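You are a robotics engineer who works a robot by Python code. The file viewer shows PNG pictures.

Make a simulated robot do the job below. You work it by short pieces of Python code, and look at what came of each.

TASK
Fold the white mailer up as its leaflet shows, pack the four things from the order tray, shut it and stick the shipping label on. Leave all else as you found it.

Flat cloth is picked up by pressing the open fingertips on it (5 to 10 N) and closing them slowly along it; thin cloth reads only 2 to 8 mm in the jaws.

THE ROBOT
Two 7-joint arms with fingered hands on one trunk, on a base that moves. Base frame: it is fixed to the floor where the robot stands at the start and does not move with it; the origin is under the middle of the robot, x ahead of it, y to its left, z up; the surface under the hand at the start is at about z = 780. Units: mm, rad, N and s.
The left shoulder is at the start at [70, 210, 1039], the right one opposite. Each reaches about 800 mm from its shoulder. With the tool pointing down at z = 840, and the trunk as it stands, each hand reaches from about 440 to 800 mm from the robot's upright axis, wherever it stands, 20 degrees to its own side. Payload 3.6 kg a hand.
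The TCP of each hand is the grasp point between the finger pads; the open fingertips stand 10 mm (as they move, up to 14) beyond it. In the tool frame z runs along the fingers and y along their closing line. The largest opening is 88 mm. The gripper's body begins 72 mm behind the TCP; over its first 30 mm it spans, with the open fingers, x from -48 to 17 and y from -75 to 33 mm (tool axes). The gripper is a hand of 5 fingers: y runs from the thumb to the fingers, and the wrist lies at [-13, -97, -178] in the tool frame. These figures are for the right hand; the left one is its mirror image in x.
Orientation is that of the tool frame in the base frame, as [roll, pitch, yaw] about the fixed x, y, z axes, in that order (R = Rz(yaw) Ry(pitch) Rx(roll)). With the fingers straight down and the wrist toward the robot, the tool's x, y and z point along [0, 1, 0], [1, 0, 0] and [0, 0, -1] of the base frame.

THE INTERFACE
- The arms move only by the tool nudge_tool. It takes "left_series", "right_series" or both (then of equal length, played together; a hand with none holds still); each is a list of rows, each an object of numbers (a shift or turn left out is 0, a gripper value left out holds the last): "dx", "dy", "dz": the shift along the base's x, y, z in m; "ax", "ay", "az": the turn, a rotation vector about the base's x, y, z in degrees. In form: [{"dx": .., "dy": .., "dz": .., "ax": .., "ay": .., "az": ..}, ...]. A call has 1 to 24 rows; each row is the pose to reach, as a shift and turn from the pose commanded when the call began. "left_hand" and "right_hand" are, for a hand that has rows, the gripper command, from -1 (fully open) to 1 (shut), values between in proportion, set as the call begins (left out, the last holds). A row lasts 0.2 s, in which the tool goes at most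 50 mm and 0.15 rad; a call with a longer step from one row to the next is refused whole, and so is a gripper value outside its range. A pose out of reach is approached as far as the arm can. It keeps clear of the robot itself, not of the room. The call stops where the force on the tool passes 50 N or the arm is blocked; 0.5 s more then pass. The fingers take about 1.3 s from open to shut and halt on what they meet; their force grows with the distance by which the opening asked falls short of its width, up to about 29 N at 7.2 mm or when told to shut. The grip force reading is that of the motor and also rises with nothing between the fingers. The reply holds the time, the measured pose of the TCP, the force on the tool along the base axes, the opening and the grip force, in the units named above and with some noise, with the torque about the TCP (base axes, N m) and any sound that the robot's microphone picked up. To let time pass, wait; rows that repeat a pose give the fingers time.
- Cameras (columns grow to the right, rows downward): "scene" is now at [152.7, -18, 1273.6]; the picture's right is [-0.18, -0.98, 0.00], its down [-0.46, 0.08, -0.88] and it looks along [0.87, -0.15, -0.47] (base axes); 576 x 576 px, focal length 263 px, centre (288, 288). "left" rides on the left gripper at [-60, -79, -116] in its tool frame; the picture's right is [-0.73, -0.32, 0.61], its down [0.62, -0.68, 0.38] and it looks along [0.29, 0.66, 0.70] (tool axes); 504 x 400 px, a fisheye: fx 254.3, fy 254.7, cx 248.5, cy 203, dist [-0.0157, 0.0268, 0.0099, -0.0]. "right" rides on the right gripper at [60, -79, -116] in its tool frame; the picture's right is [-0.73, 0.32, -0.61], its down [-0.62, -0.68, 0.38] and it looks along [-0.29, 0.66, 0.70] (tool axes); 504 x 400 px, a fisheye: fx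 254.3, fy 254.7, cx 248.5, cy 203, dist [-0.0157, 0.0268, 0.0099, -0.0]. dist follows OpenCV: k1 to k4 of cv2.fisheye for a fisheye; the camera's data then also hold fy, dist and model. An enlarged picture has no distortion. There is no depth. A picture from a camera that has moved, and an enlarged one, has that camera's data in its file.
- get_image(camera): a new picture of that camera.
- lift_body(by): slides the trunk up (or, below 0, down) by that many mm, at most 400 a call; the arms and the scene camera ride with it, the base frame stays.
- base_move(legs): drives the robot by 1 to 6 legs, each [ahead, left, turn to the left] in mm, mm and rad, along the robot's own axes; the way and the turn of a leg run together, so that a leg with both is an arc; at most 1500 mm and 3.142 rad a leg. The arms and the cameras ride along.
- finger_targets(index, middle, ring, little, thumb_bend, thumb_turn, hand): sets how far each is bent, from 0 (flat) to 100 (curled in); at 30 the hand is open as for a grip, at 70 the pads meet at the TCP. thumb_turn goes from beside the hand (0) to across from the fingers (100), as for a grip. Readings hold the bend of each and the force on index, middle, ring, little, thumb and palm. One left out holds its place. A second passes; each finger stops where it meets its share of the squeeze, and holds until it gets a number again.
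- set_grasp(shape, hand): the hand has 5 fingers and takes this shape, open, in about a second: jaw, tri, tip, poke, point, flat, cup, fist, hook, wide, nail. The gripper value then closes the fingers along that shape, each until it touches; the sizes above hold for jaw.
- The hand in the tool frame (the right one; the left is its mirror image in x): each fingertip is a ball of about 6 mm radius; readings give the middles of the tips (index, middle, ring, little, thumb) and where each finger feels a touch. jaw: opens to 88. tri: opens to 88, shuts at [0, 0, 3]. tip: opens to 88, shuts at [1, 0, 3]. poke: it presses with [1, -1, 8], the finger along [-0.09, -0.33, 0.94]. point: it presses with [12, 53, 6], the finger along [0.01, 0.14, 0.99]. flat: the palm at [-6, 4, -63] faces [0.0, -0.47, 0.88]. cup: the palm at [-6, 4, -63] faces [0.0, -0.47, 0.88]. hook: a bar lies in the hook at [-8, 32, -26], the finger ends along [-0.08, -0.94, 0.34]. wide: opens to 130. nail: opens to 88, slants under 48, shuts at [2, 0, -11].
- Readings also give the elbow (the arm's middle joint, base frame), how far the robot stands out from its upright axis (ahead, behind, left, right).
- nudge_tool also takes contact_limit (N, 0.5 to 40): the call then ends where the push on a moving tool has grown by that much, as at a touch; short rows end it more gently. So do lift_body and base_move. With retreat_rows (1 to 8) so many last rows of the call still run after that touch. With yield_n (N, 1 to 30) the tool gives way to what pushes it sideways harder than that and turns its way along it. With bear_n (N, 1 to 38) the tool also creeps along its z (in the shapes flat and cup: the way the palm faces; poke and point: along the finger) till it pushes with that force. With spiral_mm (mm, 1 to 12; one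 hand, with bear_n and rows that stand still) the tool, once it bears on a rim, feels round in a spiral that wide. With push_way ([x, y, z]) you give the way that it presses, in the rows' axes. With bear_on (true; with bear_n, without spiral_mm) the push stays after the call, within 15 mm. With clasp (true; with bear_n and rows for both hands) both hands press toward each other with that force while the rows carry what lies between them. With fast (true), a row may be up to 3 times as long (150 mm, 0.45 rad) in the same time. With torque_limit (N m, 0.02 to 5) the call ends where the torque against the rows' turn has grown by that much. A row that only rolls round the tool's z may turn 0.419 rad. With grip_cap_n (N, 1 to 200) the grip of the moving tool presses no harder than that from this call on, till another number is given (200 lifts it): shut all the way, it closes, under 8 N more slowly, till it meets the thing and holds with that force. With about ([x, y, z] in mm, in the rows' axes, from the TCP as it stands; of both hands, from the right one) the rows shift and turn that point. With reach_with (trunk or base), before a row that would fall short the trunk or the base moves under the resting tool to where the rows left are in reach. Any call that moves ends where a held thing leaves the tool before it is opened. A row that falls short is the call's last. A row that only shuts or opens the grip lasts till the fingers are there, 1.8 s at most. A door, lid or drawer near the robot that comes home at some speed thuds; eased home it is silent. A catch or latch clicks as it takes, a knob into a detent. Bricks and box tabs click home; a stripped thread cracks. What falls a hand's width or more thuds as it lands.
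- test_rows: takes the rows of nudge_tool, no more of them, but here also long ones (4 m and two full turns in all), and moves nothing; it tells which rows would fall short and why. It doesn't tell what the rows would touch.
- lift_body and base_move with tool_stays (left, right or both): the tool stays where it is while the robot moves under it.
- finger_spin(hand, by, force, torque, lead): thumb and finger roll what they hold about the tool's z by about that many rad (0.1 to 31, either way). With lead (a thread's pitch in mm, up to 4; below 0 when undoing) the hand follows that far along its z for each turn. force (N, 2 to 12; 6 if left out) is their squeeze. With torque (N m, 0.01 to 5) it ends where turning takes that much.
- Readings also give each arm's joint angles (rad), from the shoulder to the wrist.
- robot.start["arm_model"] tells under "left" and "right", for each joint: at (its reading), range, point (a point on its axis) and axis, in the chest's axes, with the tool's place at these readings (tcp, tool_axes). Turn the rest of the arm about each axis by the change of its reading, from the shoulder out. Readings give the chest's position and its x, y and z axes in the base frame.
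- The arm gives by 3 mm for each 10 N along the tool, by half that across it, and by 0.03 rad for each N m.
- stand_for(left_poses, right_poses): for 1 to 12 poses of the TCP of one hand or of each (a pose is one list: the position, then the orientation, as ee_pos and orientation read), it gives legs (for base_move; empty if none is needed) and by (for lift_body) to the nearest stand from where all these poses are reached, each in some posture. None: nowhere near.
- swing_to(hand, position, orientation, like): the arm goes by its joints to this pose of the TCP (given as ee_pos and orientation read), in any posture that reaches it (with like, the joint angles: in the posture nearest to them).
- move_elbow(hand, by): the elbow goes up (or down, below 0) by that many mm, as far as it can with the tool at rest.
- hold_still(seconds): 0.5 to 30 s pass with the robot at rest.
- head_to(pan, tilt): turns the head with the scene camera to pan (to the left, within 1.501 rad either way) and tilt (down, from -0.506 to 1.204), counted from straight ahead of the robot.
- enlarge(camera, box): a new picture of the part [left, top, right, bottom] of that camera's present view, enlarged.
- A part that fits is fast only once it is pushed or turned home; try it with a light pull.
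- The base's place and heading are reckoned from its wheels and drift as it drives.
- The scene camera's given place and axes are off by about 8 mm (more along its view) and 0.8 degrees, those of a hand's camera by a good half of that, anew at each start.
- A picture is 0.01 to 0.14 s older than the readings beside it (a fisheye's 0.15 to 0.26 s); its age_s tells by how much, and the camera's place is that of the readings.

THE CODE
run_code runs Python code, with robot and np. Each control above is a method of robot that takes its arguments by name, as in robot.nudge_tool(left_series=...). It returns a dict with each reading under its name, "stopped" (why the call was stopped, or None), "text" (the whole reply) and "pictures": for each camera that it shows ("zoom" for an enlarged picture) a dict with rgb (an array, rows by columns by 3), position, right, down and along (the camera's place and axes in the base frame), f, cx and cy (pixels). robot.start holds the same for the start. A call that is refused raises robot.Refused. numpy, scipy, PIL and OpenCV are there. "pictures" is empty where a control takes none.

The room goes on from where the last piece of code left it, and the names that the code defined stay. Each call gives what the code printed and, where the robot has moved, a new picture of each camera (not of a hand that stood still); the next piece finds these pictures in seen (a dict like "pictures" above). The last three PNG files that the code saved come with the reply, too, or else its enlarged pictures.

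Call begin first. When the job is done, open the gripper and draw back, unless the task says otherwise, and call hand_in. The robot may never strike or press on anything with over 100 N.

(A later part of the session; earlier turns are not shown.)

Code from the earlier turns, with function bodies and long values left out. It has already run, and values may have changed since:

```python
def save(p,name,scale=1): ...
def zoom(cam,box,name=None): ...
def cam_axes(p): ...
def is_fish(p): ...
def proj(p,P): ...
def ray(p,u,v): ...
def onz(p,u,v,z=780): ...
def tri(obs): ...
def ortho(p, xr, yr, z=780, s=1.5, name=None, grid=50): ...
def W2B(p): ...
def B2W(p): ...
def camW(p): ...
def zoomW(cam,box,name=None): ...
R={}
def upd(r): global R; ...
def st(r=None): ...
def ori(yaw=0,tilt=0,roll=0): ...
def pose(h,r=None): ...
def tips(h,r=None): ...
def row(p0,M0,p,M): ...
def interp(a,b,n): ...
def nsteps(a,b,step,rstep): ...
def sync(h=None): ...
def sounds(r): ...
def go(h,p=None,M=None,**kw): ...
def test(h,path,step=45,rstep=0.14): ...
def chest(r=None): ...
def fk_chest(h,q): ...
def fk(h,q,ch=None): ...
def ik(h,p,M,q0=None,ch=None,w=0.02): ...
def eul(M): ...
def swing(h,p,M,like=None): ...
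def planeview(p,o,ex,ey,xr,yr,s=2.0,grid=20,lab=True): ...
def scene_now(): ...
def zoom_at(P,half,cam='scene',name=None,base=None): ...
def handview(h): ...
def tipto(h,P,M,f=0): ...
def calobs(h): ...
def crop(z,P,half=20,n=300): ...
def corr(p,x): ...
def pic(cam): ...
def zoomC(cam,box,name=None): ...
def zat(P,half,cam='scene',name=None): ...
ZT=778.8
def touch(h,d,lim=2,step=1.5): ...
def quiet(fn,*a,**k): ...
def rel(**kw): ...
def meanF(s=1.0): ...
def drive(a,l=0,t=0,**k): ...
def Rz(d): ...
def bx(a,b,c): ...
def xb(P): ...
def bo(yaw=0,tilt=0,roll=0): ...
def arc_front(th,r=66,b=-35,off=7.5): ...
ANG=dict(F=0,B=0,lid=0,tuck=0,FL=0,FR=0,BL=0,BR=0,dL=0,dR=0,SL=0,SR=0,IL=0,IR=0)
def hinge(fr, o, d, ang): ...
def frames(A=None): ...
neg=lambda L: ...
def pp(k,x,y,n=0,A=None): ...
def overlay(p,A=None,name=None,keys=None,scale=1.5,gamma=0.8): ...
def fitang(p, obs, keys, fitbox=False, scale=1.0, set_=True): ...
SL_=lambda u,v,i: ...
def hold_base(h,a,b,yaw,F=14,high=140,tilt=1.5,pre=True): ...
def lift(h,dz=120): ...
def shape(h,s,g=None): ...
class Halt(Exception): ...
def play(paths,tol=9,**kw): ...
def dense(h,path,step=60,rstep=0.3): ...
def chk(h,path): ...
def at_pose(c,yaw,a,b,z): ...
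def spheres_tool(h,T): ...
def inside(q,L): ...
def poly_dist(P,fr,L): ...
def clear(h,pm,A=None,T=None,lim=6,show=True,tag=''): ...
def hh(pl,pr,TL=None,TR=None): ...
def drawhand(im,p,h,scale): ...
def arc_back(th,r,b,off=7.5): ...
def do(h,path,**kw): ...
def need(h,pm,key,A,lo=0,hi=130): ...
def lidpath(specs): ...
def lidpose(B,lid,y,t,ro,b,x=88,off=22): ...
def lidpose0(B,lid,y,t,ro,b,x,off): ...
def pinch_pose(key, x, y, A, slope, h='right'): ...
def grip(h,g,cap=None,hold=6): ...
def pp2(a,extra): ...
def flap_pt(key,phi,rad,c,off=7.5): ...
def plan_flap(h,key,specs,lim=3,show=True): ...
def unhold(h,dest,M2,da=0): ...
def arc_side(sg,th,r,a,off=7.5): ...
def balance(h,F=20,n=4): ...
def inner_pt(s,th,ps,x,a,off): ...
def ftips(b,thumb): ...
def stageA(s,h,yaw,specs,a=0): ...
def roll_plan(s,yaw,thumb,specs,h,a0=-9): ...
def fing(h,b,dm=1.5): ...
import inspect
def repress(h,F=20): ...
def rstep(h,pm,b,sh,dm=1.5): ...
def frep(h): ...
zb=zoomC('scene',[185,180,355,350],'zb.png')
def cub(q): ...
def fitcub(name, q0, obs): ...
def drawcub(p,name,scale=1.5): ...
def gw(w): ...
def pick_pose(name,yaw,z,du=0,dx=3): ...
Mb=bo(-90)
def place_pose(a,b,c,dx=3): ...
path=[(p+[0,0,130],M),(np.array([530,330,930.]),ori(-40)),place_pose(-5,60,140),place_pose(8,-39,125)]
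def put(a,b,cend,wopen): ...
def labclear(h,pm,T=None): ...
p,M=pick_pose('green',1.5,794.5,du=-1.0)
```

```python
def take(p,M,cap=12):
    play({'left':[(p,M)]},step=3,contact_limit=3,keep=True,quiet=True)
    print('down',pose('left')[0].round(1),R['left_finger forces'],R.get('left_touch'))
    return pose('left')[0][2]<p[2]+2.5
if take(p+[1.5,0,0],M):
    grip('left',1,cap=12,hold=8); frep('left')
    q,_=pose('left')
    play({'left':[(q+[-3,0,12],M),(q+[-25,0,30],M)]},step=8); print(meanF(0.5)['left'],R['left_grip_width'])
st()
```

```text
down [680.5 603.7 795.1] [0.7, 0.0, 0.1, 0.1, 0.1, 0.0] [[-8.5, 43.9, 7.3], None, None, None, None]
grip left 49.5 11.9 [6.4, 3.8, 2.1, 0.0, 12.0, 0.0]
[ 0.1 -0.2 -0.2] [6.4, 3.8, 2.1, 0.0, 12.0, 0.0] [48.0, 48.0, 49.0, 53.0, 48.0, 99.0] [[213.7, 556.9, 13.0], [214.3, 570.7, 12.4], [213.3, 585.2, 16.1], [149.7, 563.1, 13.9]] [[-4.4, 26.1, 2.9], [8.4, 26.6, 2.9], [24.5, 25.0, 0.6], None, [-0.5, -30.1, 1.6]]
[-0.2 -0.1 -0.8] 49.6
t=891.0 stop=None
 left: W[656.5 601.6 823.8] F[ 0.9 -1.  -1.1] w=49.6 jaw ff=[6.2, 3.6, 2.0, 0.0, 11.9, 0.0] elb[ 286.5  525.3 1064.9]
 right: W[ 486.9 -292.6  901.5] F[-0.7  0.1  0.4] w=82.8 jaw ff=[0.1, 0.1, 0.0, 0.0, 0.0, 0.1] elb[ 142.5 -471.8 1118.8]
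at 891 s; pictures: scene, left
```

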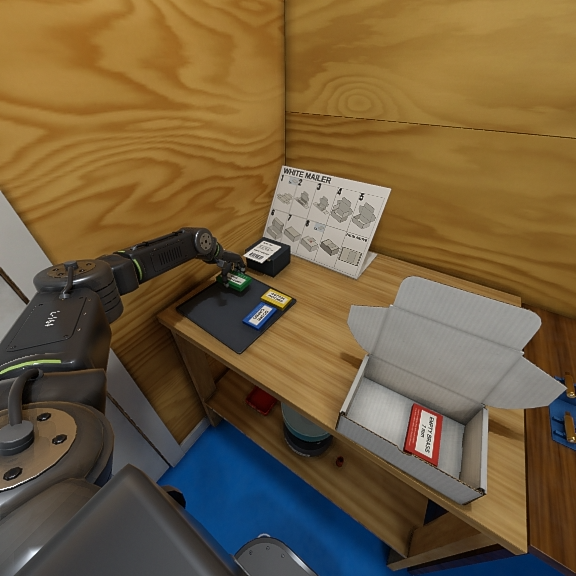

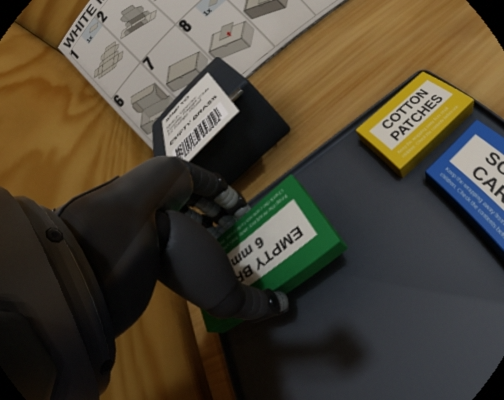

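```python
do('left',[(np.array([620,560,900.]),M),(np.array([530,330,930.]),ori(-40)),place_pose(-5,70,140),place_pose(8,38,125)],step=30)
upd(robot.head_to(pan=0.1,tilt=0.85))
put(8,38,14,65)
zat(bx(0,0,40),150,'scene','z.png')
```

```text
STOPPED: stopped in row 7 (left hand): the force on the tool changed by as much as was asked; the commanded pose now lies on the row's line, as far along as the tool got
down [ 5.  40.2 15.7] [-0.  -0.1  0. ] [6.3, 3.6, 1.8, 0.1, 11.8, 0.0]
grip left 64.6 0.1 [0.1, 0.0, 0.1, 0.1, 0.1, 0.0]
t=908.8 stop=None
 left: W[526.1  69.5 913.1] F[0.3 0.1 0.6] w=64.6 jaw ff=[0.0, 0.1, 0.1, 0.1, 0.1, 0.0] elb[ 398.8  428.4 1068.4]
 right: W[ 487.2 -293.3  900.8] F[-0.8  0.3 -0.6] w=82.8 jaw ff=[0.1, 0.1, 0.0, 0.0, 0.1, 0.0] elb[ 143.  -469.7 1120.7]
at 909 s; pictures: scene, left, z.png
```

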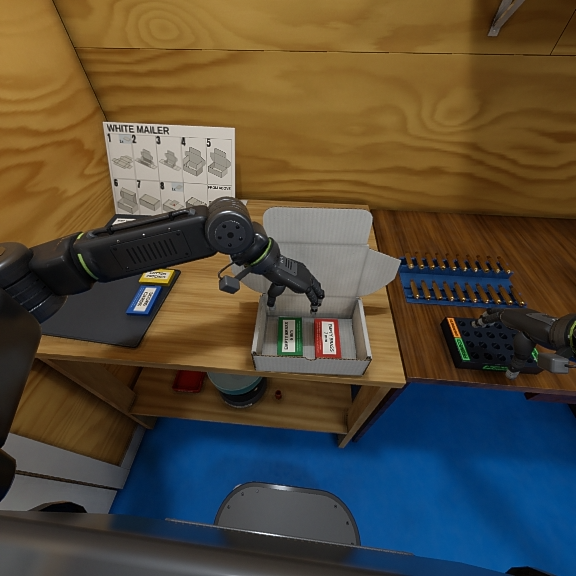

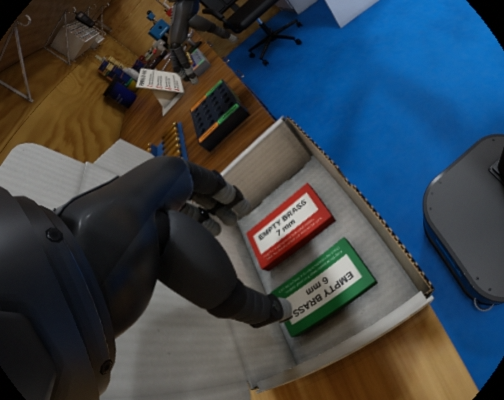

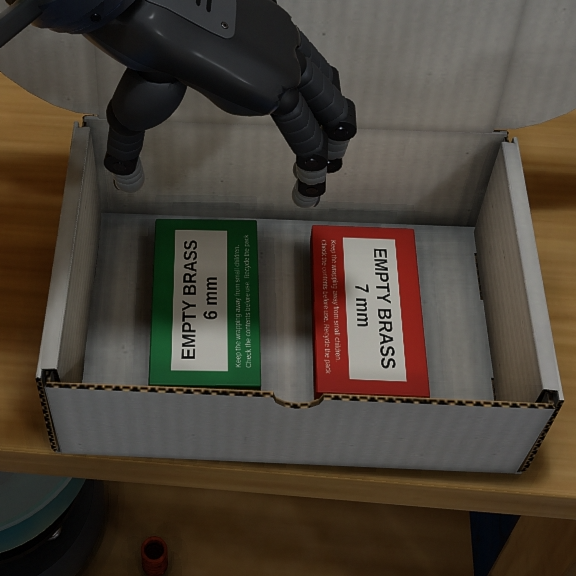

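```python
p,M=pick_pose('blue',-88.2,794.3,du=-1.0)
do('left',[place_pose(-10,90,140),(np.array([530,300,920.]),ori(-80)),(p+[0,0,70],M),(p+[0,0,18],M)],step=25,grip={'left':gw(67)}); st()
upd(robot.head_to(pan=0.6,tilt=0.7))
zc=zat(p,90,'scene','zc.png'); print(tips('left').round(1), R['left_joint angles'])
```

```text
t=914.6 stop=None
 left: W[596.7 459.4 812.6] F[ 1.1 -0.1  0.5] w=65.8 jaw ff=[0.0, 0.1, 0.0, 0.1, 0.0, 0.1] elb[ 332.9  501.5 1083.7]
 right: W[ 486.7 -292.3  900.6] F[-0.1 -0.   0.3] w=82.8 jaw ff=[0.0, 0.0, 0.0, 0.0, 0.0, 0.1] elb[ 140.2 -471.3 1121.3]
[[593.1 420.5 809.1]
 [607.3 420.7 808.6]
 [621.1 420.1 812. ]
 [634.1 421.  824. ]
 [595.4 499.5 810.8]] [1.412, 1.005, -1.792, 0.937, 2.384, -1.339, -1.824]
at 916 s; pictures: scene, left, zc.png
```

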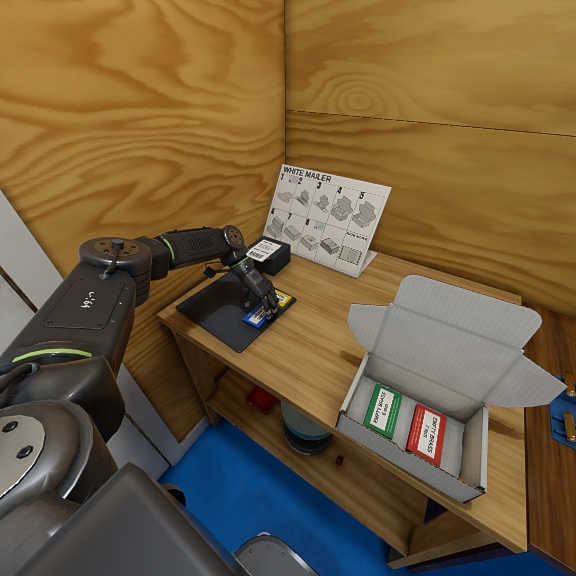

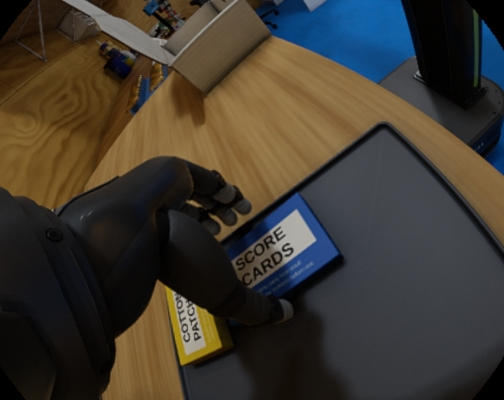

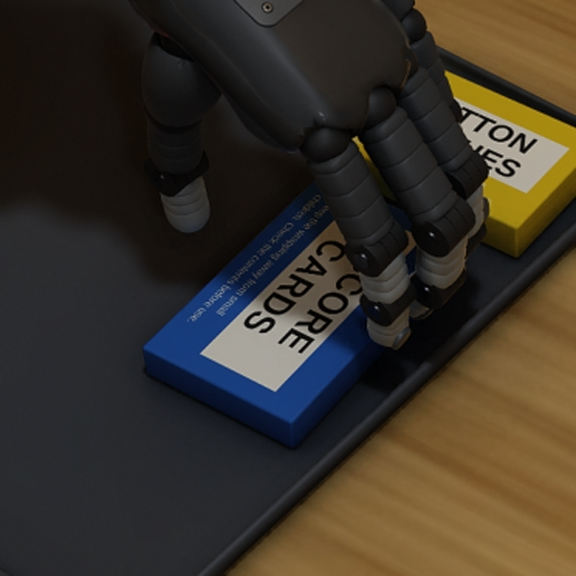

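```python
if take(p+[0,-1,-0.5],M):
    grip('left',1,cap=12,hold=8); frep('left')
    q,_=pose('left')
    play({'left':[(q+[-1,0,12],M),(q+[-10,0,40],M)]},step=8); print(meanF(0.5)['left'],R['left_grip_width'])
st()
```

```text
STOPPED: stopped in row 7 (left hand): the force on the tool changed by as much as was asked; the commanded pose now lies on the row's line, as far along as the tool got
down [597.6 456.3 797.6] [0.6, 0.0, 0.0, 0.1, 0.0, 0.0] [[-7.8, 43.7, 8.2], None, None, None, None]
t=918.1 stop=stopped in row 7 (left hand): the force on the tool changed by as much as was asked; the commanded pose now lies on the row's line, as far along as the tool got
 left: W[597.6 456.3 797.6] F[-0.2 -0.2  1.1] w=65.8 jaw ff=[0.6, 0.0, 0.0, 0.1, 0.0, 0.0] elb[ 337.3  496.6 1076.2]
 right: W[ 486.8 -292.3  900.4] F[ 0.2 -0.  -0.8] w=82.8 jaw ff=[0.0, 0.0, 0.0, 0.1, 0.0, 0.0] elb[ 144.4 -469.3 1117.6]
at 918 s; pictures: scene, left
```

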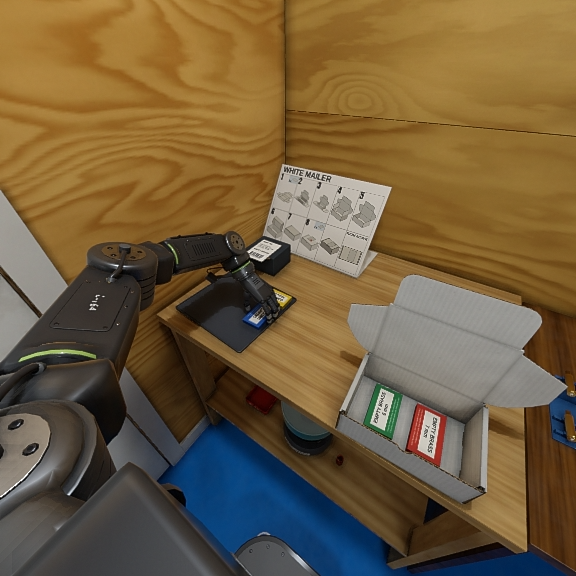

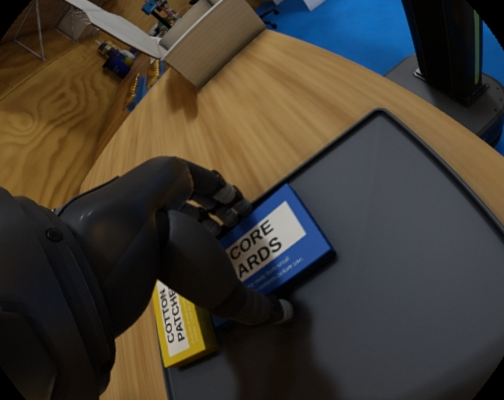

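```python
q,_=pose('left')
play({'left':[(q+[0,4,0.5],M)]},step=2,contact_limit=3,quiet=True); print(tips('left').round(1)[[0,1,4]],R['left_finger forces'])
if take(np.array([q[0],q[1]+4,793.8]),M):
    grip('left',1,cap=12,hold=8); frep('left')
    q,_=pose('left')
    play({'left':[(q+[-1,0,12],M),(q+[-10,0,40],M)]},step=8); print(meanF(0.5)['left'],R['left_grip_width'])
st()
```

```text
[[593.1 420.2 793.6]
 [606.7 421.7 792.7]
 [594.1 500.4 795. ]] [0.0, 0.0, 0.0, 0.0, 0.0, 0.1]
down [596.1 461.8 794.5] [0.0, 0.8, 0.0, 0.0, 0.0, 0.0] [None, [6.2, 39.3, 9.4], None, None, None]
grip left 51.1 11.8 [7.4, 3.2, 1.6, 0.0, 11.0, 0.1]
[-0.5  0.5  1.9] [7.4, 3.2, 1.6, 0.0, 11.0, 0.1] [46.0, 46.0, 47.0, 52.0, 48.0, 99.0] [[84.9, 393.7, 13.0], [99.4, 394.9, 13.1], [113.2, 393.1, 16.1], [90.5, 456.9, 13.3]] [[-5.8, 30.7, 3.9], [8.8, 27.5, 2.2], [23.2, 28.4, 0.2], None, [0.1, -28.2, 3.4]]
[ 0.4  0.5 -0.4] 51.1
t=925.1 stop=None
 left: W[587.6 461.8 833.7] F[ 0.4 -0.4 -0.4] w=51.1 jaw ff=[6.2, 3.0, 1.5, 0.1, 10.8, 0.0] elb[ 316.6  514.  1094.5]
 right: W[ 486.7 -292.2  900.6] F[-0.5 -0.1  0.5] w=82.8 jaw ff=[0.1, 0.0, 0.0, 0.1, 0.0, 0.0] elb[ 142.3 -469.3 1116.8]
at 925 s; pictures: scene, left
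```

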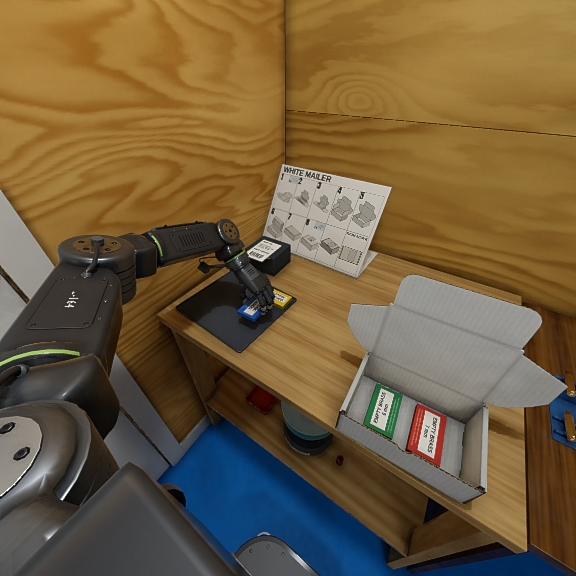

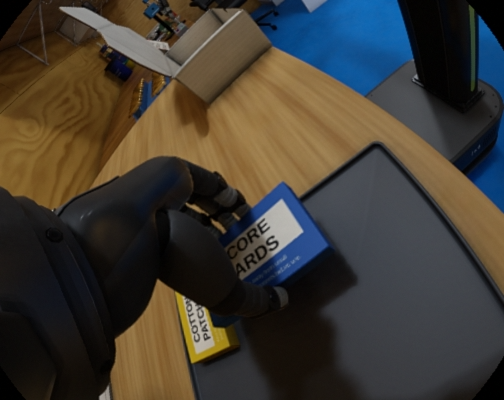

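```python
do('left',[(np.array([570,440,920.]),M),(np.array([530,300,930.]),ori(-85)),place_pose(-5,60,140),place_pose(9,-41,125)],step=30)
upd(robot.head_to(pan=0.1,tilt=0.85))
put(9,-41,29,66)
zat(bx(0,0,40),150,'scene','z.png')
```

```text
STOPPED: stopped in row 6 (left hand): the force on the tool changed by as much as was asked; the commanded pose now lies on the row's line, as far along as the tool got
down [  5.3 -41.8  30.6] [ 0.2 -0.2  0.3] [5.8, 3.8, 2.0, 0.1, 11.7, 0.1]
grip left 65.8 0.1 [0.1, 0.1, 0.1, 0.0, 0.0, 0.0]
t=942.4 stop=None
 left: W[532.6 -11.6 911.4] F[ 1.2 -0.9 -0.3] w=65.8 jaw ff=[0.1, 0.0, 0.0, 0.0, 0.0, 0.0] elb[ 437.   354.6 1157.3]
 right: W[ 487.5 -293.1  900. ] F[-0.8  0.1 -0.7] w=82.8 jaw ff=[0.0, 0.0, 0.1, 0.0, 0.0, 0.0] elb[ 145.7 -468.3 1124.4]
at 942 s; pictures: scene, left, z.png
```

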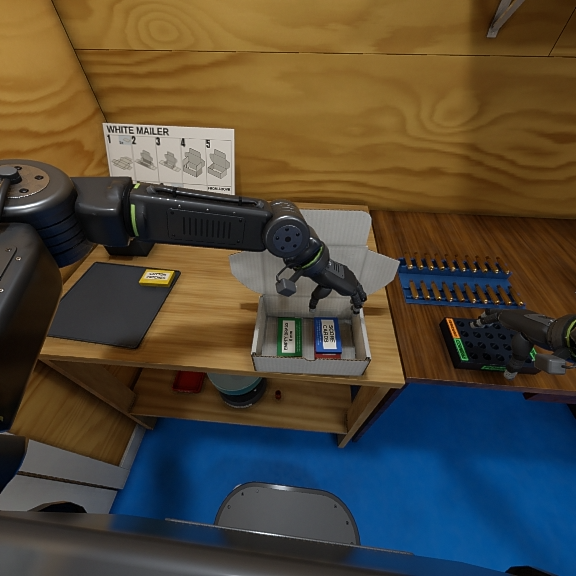

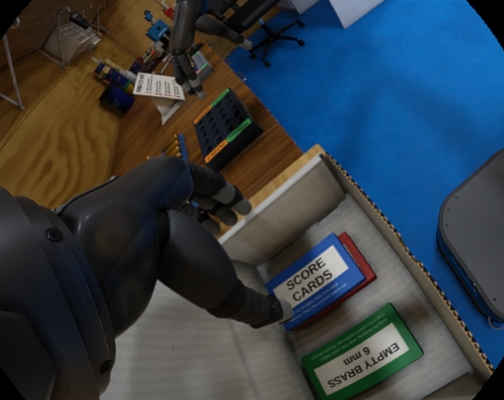

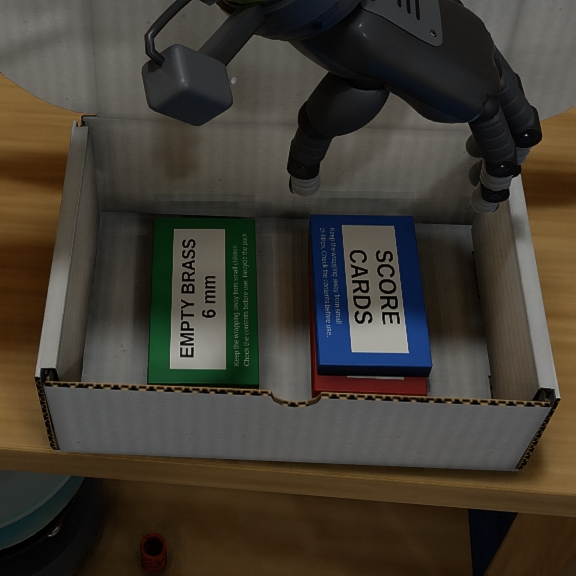

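```python
p,M=pick_pose('yellow',1.4,794.3,du=-6.0)
do('left',[place_pose(-10,90,140),(np.array([530,300,920.]),ori(-40)),(p+[-20,0,70],M),(p+[0,0,18],M)],step=25,grip={'left':gw(66)}); st()
upd(robot.head_to(pan=0.6,tilt=0.7))
zc=zat(p,80,'scene','zc.png'); drawcub(zc,'a.png'); print(tips('left').round(1), R['left_joint angles'])
zl=zat(p+[25,-20,0],50,'left','zl.png')
```

```text
left off by 4.8 mm 0.4 deg
t=949.2 stop=None
 left: W[675.8 459.  816. ] F[-0.4  0.1  0. ] w=65.8 jaw ff=[0.0, 0.1, 0.0, 0.0, 0.0, 0.1] elb[ 309.6  521.3 1103.2]
 right: W[ 486.9 -291.9  900.7] F[-0.6  1.   0.5] w=82.8 jaw ff=[0.0, 0.0, 0.0, 0.0, 0.0, 0.0] elb[ 143.5 -468.7 1121.9]
[[715.3 454.8 812.7]
 [715.1 469.1 813. ]
 [714.1 482.2 816.3]
 [715.3 496.1 828. ]
 [636.3 457.4 814.1]] [1.511, 1.096, -1.906, 1.396, 1.272, -0.593, 0.545]
at 951 s; pictures: scene, left, zc.png, a.png, zl.png
```

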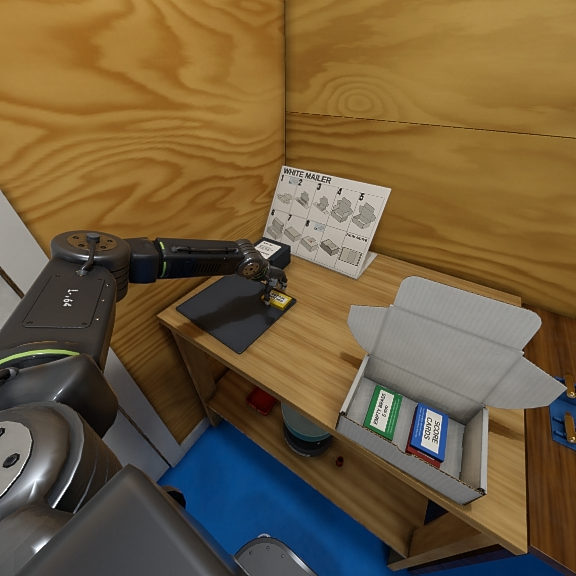

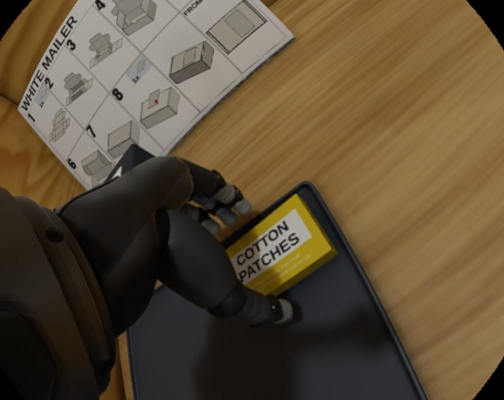

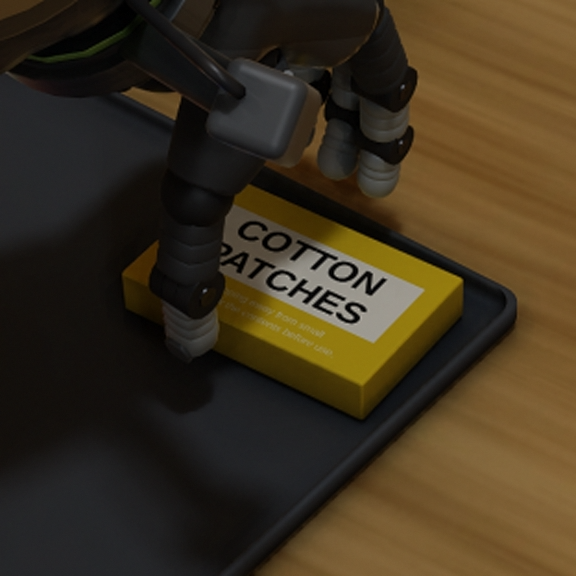

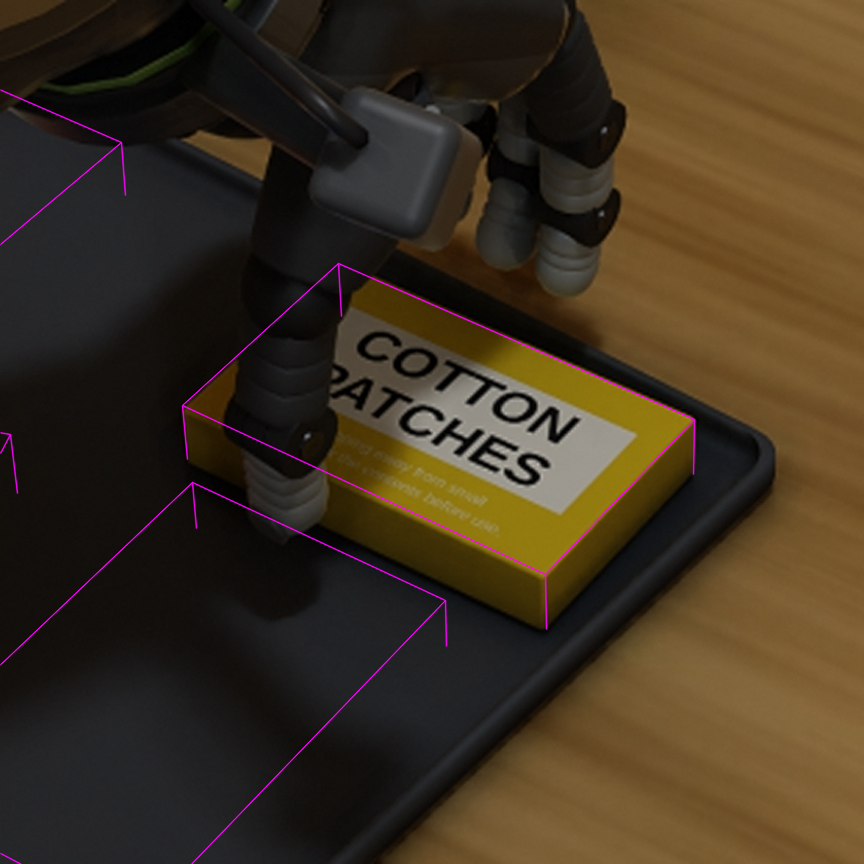

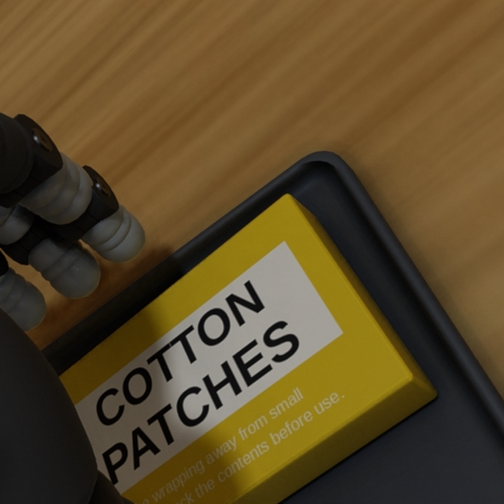

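```python
sync('left'); q,_=pose('left')
take(np.array([q[0]-0.5,q[1],794.3]),M); print(tips('left').round(1)[[0,1,4]])
q,_=pose('left')
play({'left':[(q+[-4,0,0],M),(q+[-10,0,-1.5],M)]},step=1.5,contact_limit=3,quiet=True); frep('left')
q,_=pose('left')
ok=take(np.array([q[0],q[1],794.0]),M); print(ok)
zc=zat(p,80,'scene','zc.png')
```

```text
down [677.1 457.9 793.2] [0.0, 1.9, 0.0, 0.1, 0.0, 0.0] [None, [6.8, 41.8, 8.5], None, None, None]
[[716.5 453.9 790.2]
 [716.3 468.2 790.6]
 [637.5 456.5 791. ]]
STOPPED: stopped in row 7 (left hand): the force on the tool changed by as much as was asked; the commanded pose now lies on the row's line, as far along as the tool got
[0.9 0.  2.8] [0.1, 2.4, 0.1, 0.0, 0.1, 0.1] [40.0, 41.0, 41.0, 41.0, 40.0, 99.0] [[205.5, 412.4, 13.4], [204.9, 425.9, 12.7], [205.8, 439.8, 17.1], [126.8, 419.4, 13.8]] [None, [7.0, 37.9, 9.6], None, None, None]
STOPPED: stopped in row 1 (left hand): the force on the tool changed by as much as was asked; the commanded pose now lies on the row's line, as far along as the tool got
down [671.6 458.  794.3] [0.0, 2.0, 0.0, 0.0, 0.1, 0.0] [None, [7.9, 38.1, 10.3], None, None, None]
True
at 956 s; pictures: scene, left, zc.png
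```

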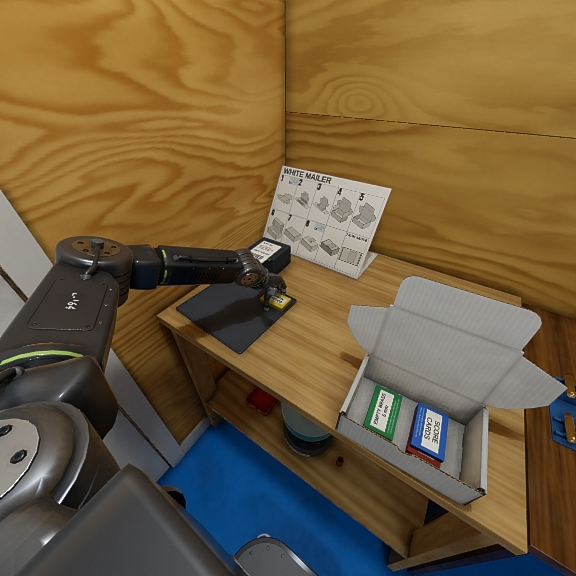

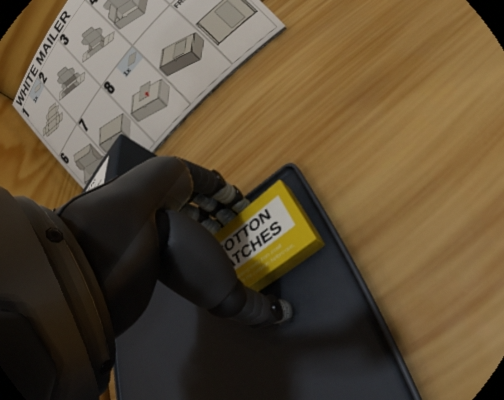

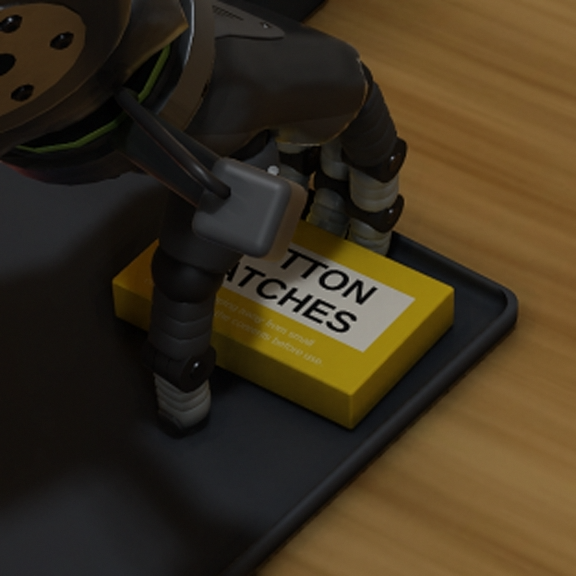

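```python
rel(left=[0,0,0.7],quiet=True)
grip('left',1,cap=12,hold=8); frep('left')
q,_=pose('left')
play({'left':[(q+[-1,0,12],M),(q+[-10,0,40],M)]},step=8); print(meanF(0.5)['left'],R['left_grip_width'])
assert 40<R['left_grip_width']<50
do('left',[(np.array([620,440,920.]),M),(np.array([530,300,930.]),ori(-45)),place_pose(-5,70,140),place_pose(9,40,125)],step=30)
upd(robot.head_to(pan=0.1,tilt=0.85))
put(9,40,29,60)
zat(bx(0,0,40),150,'scene','z.png')
```

```text
grip left 42.5 11.6 [6.3, 5.6, 1.3, 0.1, 11.7, 0.1]
[ 0.9 -0.4  1.9] [6.3, 5.6, 1.3, 0.1, 11.7, 0.1] [50.0, 51.0, 52.0, 57.0, 50.0, 100.0] [[192.6, 409.4, 11.8], [193.4, 424.5, 11.7], [193.7, 437.9, 15.6], [135.4, 415.4, 11.6]] [[-5.9, 23.9, 4.3], [9.0, 24.7, 4.5], [23.0, 21.7, 0.3], None, [0.4, -26.2, 2.6]]
[ 0.4 -0.1 -0.3] 41.9
STOPPED: stopped in row 6 (left hand): the force on the tool changed by as much as was asked; the commanded pose now lies on the row's line, as far along as the tool got
down [ 5.3 40.2 30.2] [-0.  -0.1 -0.1] [5.8, 4.6, 1.3, 0.0, 11.7, 0.1]
grip left 62.1 0.1 [0.0, 0.1, 0.0, 0.0, 0.0, 0.0]
t=977.9 stop=None
 left: W[528.2  70.9 914.1] F[ 0.1  0.  -0.8] w=62.1 jaw ff=[0.0, 0.0, 0.0, 0.0, 0.0, 0.0] elb[ 398.2  431.4 1102.6]
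 right: W[ 488.4 -293.6  900.5] F[-0.5 -0.2  0.4] w=82.8 jaw ff=[0.0, 0.1, 0.0, 0.0, 0.0, 0.0] elb[ 142.1 -470.3 1122.7]
at 978 s; pictures: scene, left, z.png
```

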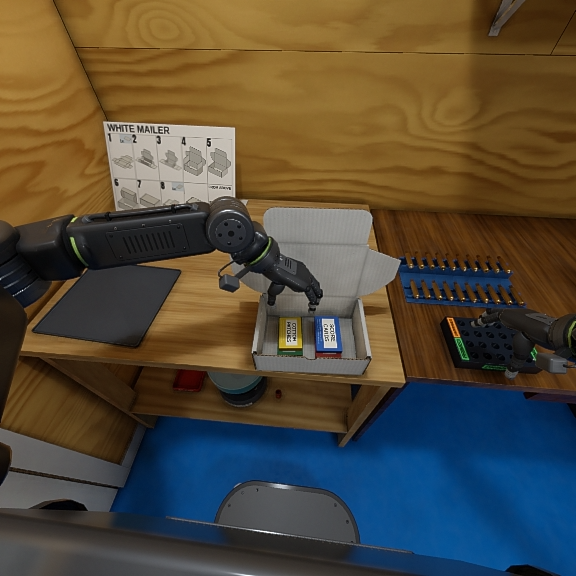

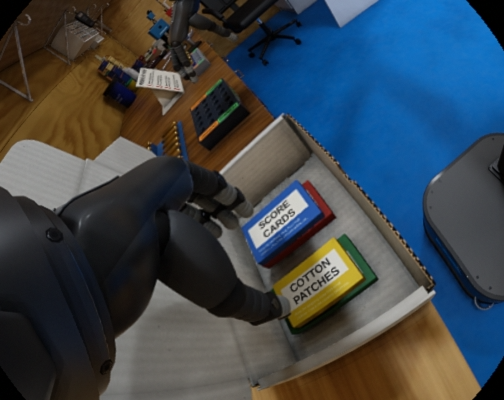

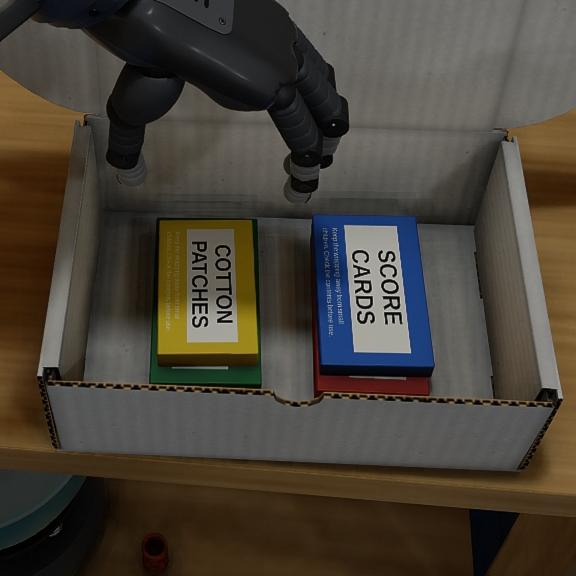

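```python
do('left',[place_pose(-20,90,150),(np.array([470,260,930.]),ori(-30,10))],step=30)
drive(-55,-15,0)
upd(robot.head_to(pan=0.0,tilt=0.75))
grip('left',gw(8),cap=200,hold=6); grip('right',gw(8),cap=200,hold=6)
zb=zat(bx(30,0,110),210,'scene','zb.png'); overlay(zb,ANG,'ov.png',scale=1.5); st()
print(R['left_fingertips'],R['right_fingertips'])
```

```text
left hand would fall short: row 5 (row 5: joint 4 at its end (1 is at the shoulder); short by 9.0 mm and 0.07 rad; the last pose is in reach with the trunk moved by 50.0 mm; with reach_with the robot looks for a place from which the rows are in reach)
Traceback (most recent call last):
  File "code154", line 1, in <module>
    do('left',[place_pose(-20,90,150),(np.array([470,260,930.]),ori(-30,10))],step=30)
    ~~^^^^^^^^^^^^^^^^^^^^^^^^^^^^^^^^^^^^^^^^^^^^^^^^^^^^^^^^^^^^^^^^^^^^^^^^^^^^^^^^
  File "code51", line 4, in do
    if not chk(h,path): raise Halt('not in reach')
                        ^^^^^^^^^^^^^^^^^^^^^^^^^^
Halt: not in reach
at 978 s; pictures: scene
```

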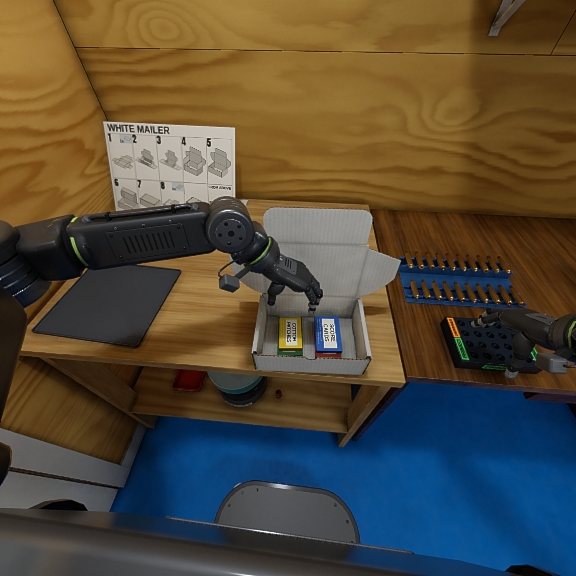

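```python
do('left',[place_pose(-20,90,150),(np.array([520,280,920.]),ori(-45,0))],step=30)
drive(-60,-15,0)
upd(robot.head_to(pan=0.0,tilt=0.75))
grip('left',gw(8),cap=200,hold=6); grip('right',gw(8),cap=200,hold=6)
zb=zat(bx(30,0,110),210,'scene','zb.png'); overlay(zb,ANG,'ov.png',scale=1.5); st()
print(R['left_fingertips'],R['right_fingertips'])
```

```text
base W [18.3 30.4] 0.11459155902616475 None
grip left 7.1 0.0 [0.0, 0.0, 0.1, 0.1, 0.0, 0.0]
grip right 7.8 0.0 [0.1, 0.0, 0.1, 0.0, 0.0, 0.0]
t=989.4 stop=None
 left: W[458.3 262.9 920.5] F[-0.6 -0.  -0.4] w=7.1 jaw ff=[0.0, 0.0, 0.0, 0.0, 0.1, 0.0] elb[ 177.4  535.1 1113.1]
 right: W[ 425.5 -307.2  900.5] F[-0.1  0.2 -0.3] w=7.8 jaw ff=[0.1, 0.0, 0.1, 0.0, 0.0, 0.0] elb[  81.8 -486.3 1121.3]
[[-4.4, 9.8, 3.8], [9.6, 10.6, 2.7], [23.5, 11.6, 0.5], [35.3, 11.7, -9.8], [0.2, -11.6, 2.5]] [[5.6, 10.2, 3.5], [-9.2, 9.7, 2.9], [-22.7, 11.0, 1.1], [-36.1, 12.2, -9.6], [0.1, -10.7, 2.4]]
at 989 s; pictures: scene, right, left, zb.png, ov.png
```

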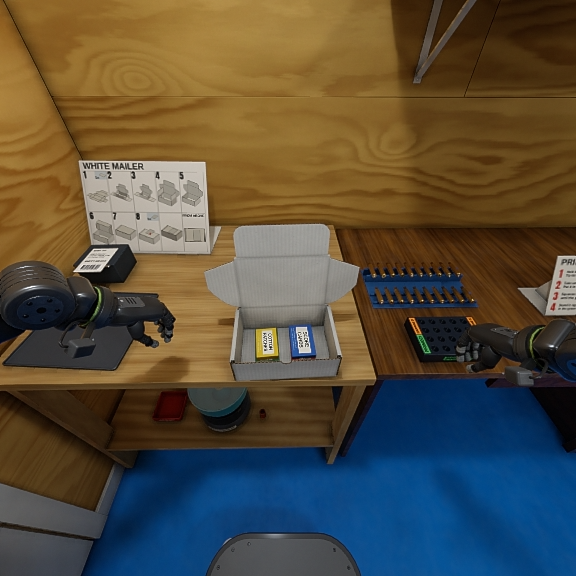

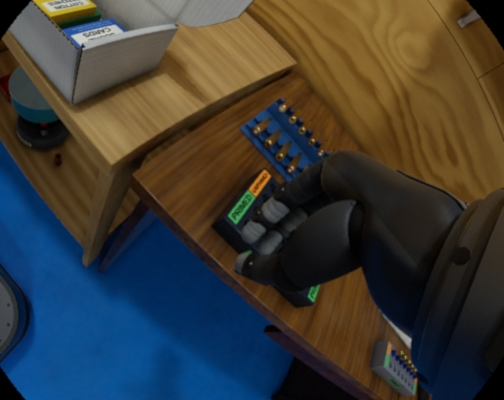

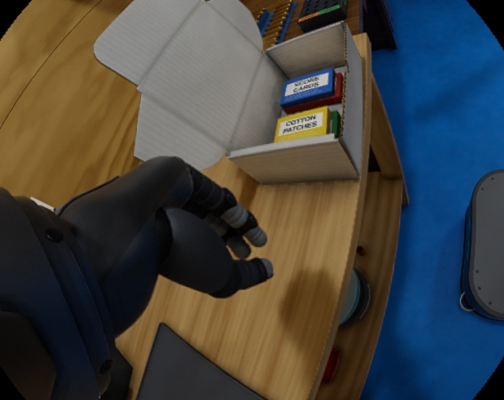

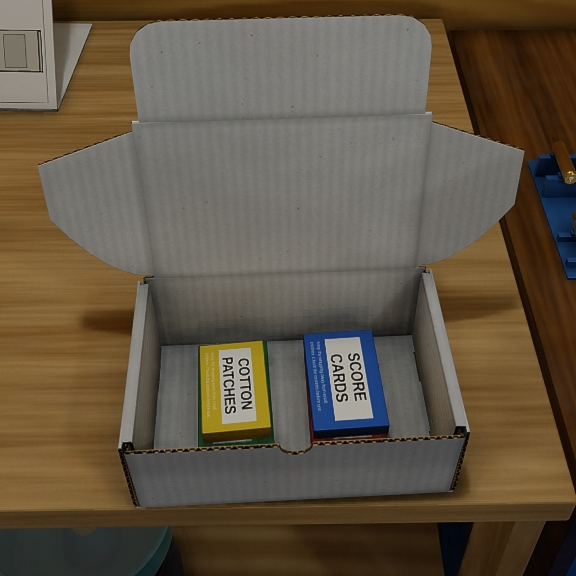

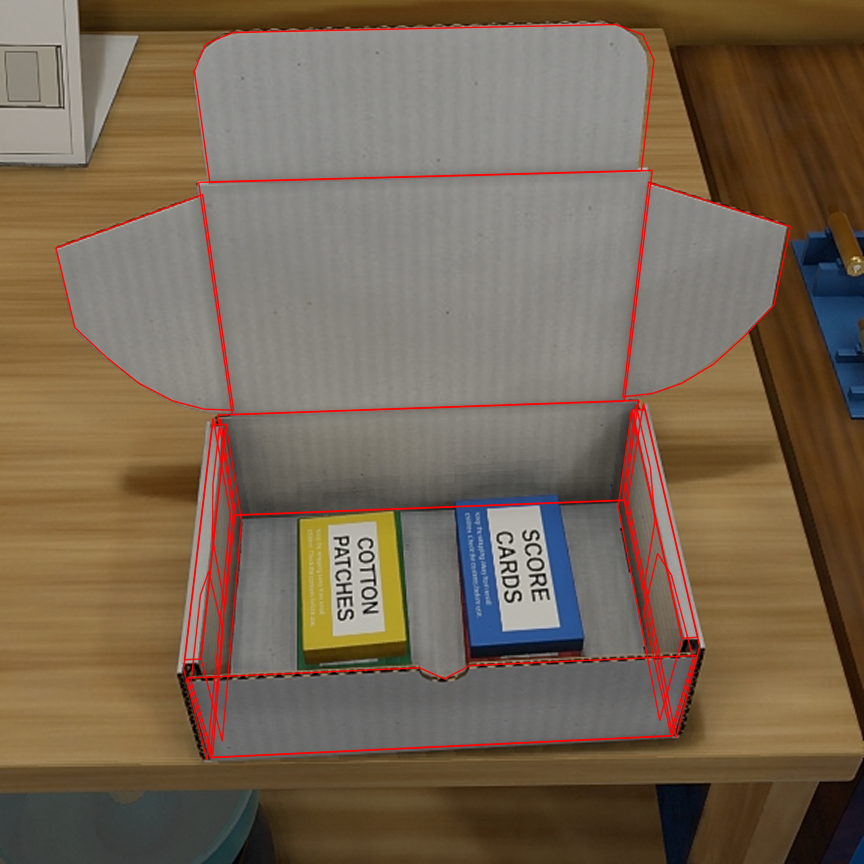

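```python
ML=ori(-12,35); MR=ori(12,35)
vL,vR=31+68,31-68
def pushp(u): return {'left':tipto('left',np.array([u,vL,ZT+24]),ML,0),'right':tipto('right',np.array([u,vR,ZT+24]),MR,0)}
P0=pushp(432); P1=pushp(492)
for h in P0:
    clear(h,P0[h],lim=14); print(chk(h,[(P0[h][0]+[-10,0,60],P0[h][1]),P0[h],P1[h]]))
print(hh(P0['left'],P0['right']))
```

```text
 left F/ring:4 F/middleP:6 F/middle:6 F/ringP:6 F/little:6 FL/little:6 SL/little:7 FL/ring:8 FL/ringP:9 SL/ring:10 F/index:11 IL/ring:12 SL/ringP:13
left hand would fall short: row 2, 3, 4 (row 2: joint 4 at its end (1 is at the shoulder); short by 29.0 mm and 0.14 rad; another posture of the arm reaches the last pose; with reach_with the robot looks for a place from which the rows are in reach)
False
 right clear
right hand would fall short: row 2, 3, 4, 5, 6, 7 (row 2: joint 4 at its end (1 is at the shoulder); short by 28.0 mm and 0.07 rad; another posture of the arm reaches the last pose; with reach_with the robot looks for a place from which the rows are in reach)
False
(45, 'cam', 'cam')
at 989 s; pictures: scene
```

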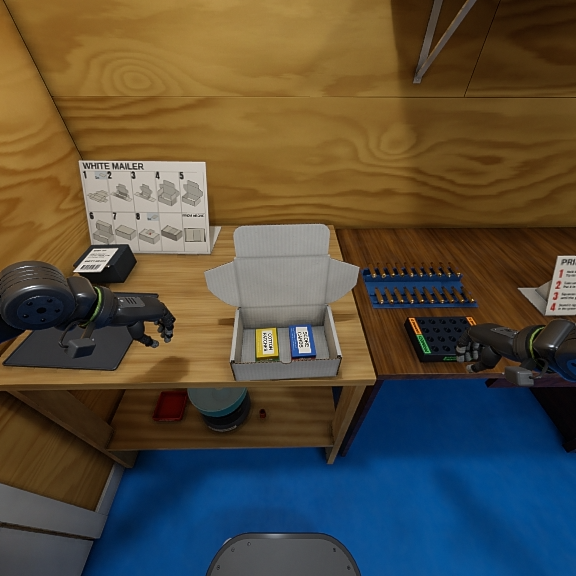

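```python
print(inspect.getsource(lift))
lift(100)
ML=ori(-4,38); MR=ori(4,38); vL,vR=31+72,31-72
P0=pushp(430); P1=pushp(490)
for h in P0:
    clear(h,P0[h],lim=14); print(chk(h,[(P0[h][0]+[0,0,40],P0[h][1]),P0[h],P1[h]]))
print(hh(P0['left'],P0['right'])); st()
```

```text
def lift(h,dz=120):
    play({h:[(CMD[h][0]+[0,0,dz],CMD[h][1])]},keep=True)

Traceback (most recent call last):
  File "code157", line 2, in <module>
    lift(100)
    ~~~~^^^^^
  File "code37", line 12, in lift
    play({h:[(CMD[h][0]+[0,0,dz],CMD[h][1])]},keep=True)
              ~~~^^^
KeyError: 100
at 989 s; pictures: none, as the robot has not moved
```

```python
def trunk(by,**k):
    upd(robot.lift_body(by=float(by),**k)); sync(); print('chest',R['chest position'],R['stopped'])
trunk(100)
ML=ori(-4,38); MR=ori(4,38); vL,vR=31+72,31-72
P0=pushp(430); P1=pushp(490)
for h in P0:
    clear(h,P0[h],lim=14); print(chk(h,[(P0[h][0]+[0,0,40],P0[h][1]),P0[h],P1[h]]))
print(hh(P0['left'],P0['right'])); st()
```

```text
chest [29.6, 22.3, 1220.1] None
 left F/ring:10 FL/ring:11 F/middle:11 F/middleP:11 SL/ring:12 F/index:13 F/ringP:14
True
 right clear
True
(10, 'cam', 'cam')
t=991.1 stop=None
 left: W[ 457.7  264.8 1021.1] F[ 0.   0.5 -0.4] w=7.1 jaw ff=[0.0, 0.0, 0.0, 0.0, 0.1, 0.1] elb[ 178.7  535.8 1213.9]
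 right: W[ 425.4 -308.1  999.4] F[-0.1  0.4 -0.2] w=7.8 jaw ff=[0.0, 0.1, 0.0, 0.1, 0.0, 0.0] elb[  83.  -486.3 1221.7]
at 991 s; pictures: scene, right, left
```

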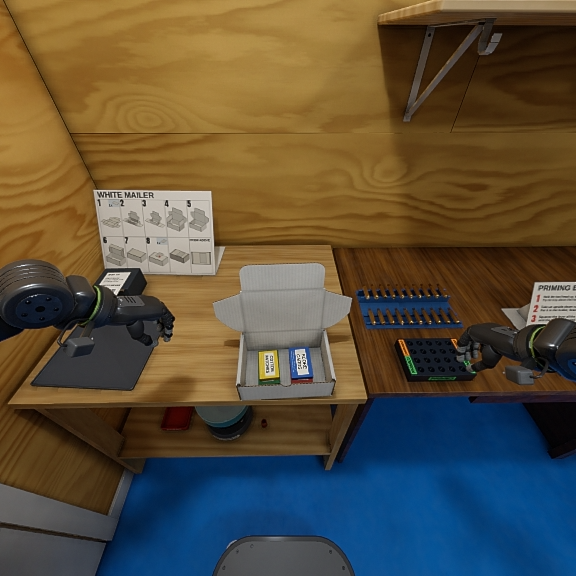

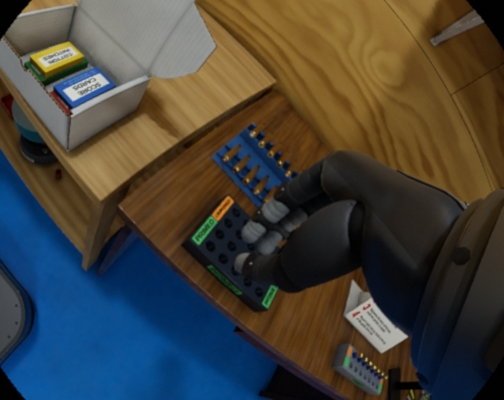

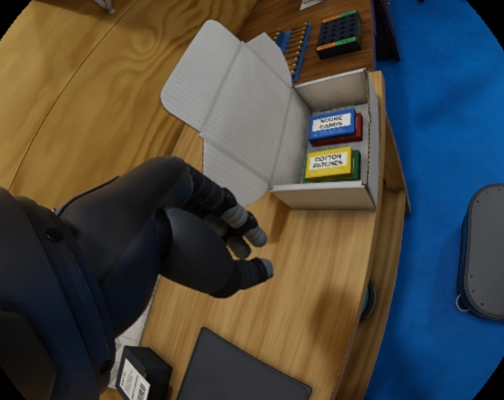

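```python
ML=ori(-10,38); MR=ori(10,38); vL,vR=31+72,31-72
def pushp(u): return {'left':tipto('left',np.array([u,vL,ZT+30]),ML,0),'right':tipto('right',np.array([u,vR,ZT+30]),MR,0)}
P0=pushp(425); P1=pushp(488)
print(hh(P0['left'],P0['right']))
paths={h:[(P0[h][0]+[-5,0,110],P0[h][1]),P0[h]] for h in P0}
assert all(chk(h,paths[h]+[P1[h]]) for h in P0)
play(paths,step=25); st()
play({h:[P1[h]] for h in P1},step=5,keep=True,contact_limit=6); st()
play({h:[(P1[h][0]+[-25,0,0],P1[h][1])] for h in P1},step=12,keep=True)
zb=zat(bx(60,0,110),210,'scene','zb.png')
```

```text
(43, 'cam', 'cam')
right hand would fall short: row 2, 3, 4, 5, 6 (row 2: joint 4 at its end (1 is at the shoulder); short by 25.0 mm and 0.052 rad; another posture of the arm reaches the last pose; with reach_with the robot looks for a place from which the rows are in reach)
Traceback (most recent call last):
  File "code159", line 6, in <module>
    assert all(chk(h,paths[h]+[P1[h]]) for h in P0)
           ~~~^^^^^^^^^^^^^^^^^^^^^^^^^^^^^^^^^^^^^
AssertionError
at 991 s; pictures: scene
```

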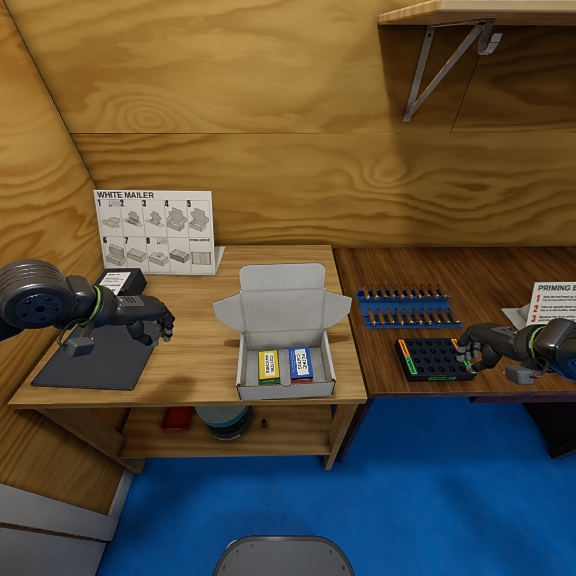

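```python
paths={'left':[(np.array([430,220,880.]),ori(-20,15)),(P0['left'][0]+[-8,0,25],ML),P0['left']],'right':[(np.array([420,-200,870.]),ori(10,15)),(P0['right'][0]+[-8,0,25],MR),P0['right']]}
assert all(chk(h,paths[h]+[P1[h]]) for h in P0)
play(paths,step=25); st()
play({h:[P1[h]] for h in P1},step=5,keep=True,contact_limit=6); st()
play({h:[(P1[h][0]+[-25,0,0],P1[h][1])] for h in P1},step=12,keep=True)
zb=zat(bx(60,0,110),210,'scene','zb.png')
```

```text
t=994.9 stop=None
 left: W[415.1 110.6 806.5] F[ 0.1 -0.3 -0.5] w=7.1 jaw ff=[0.0, 0.1, 0.1, 0.1, 0.0, 0.1] elb[172.4 424.4 991.8]
 right: W[415.1 -48.4 806.9] F[-0.5  0.1  0. ] w=7.8 jaw ff=[0.0, 0.1, 0.0, 0.0, 0.0, 0.0] elb[ 200.2 -359.6  997.8]
t=998.2 stop=None
 left: W[478.4 108.7 805. ] F[-1.4 -0.   0. ] w=7.6 jaw ff=[0.1, 0.7, 0.0, 0.1, 0.0, 0.1] elb[200.4 409.7 992.3]
 right: W[479.  -47.1 808.1] F[-0.1  0.2 -0.2] w=7.7 jaw ff=[0.0, 0.6, 0.1, 0.0, 0.1, 0.1] elb[ 212.6 -349.5  998.3]
at 999 s; pictures: scene, right, left, zb.png
```

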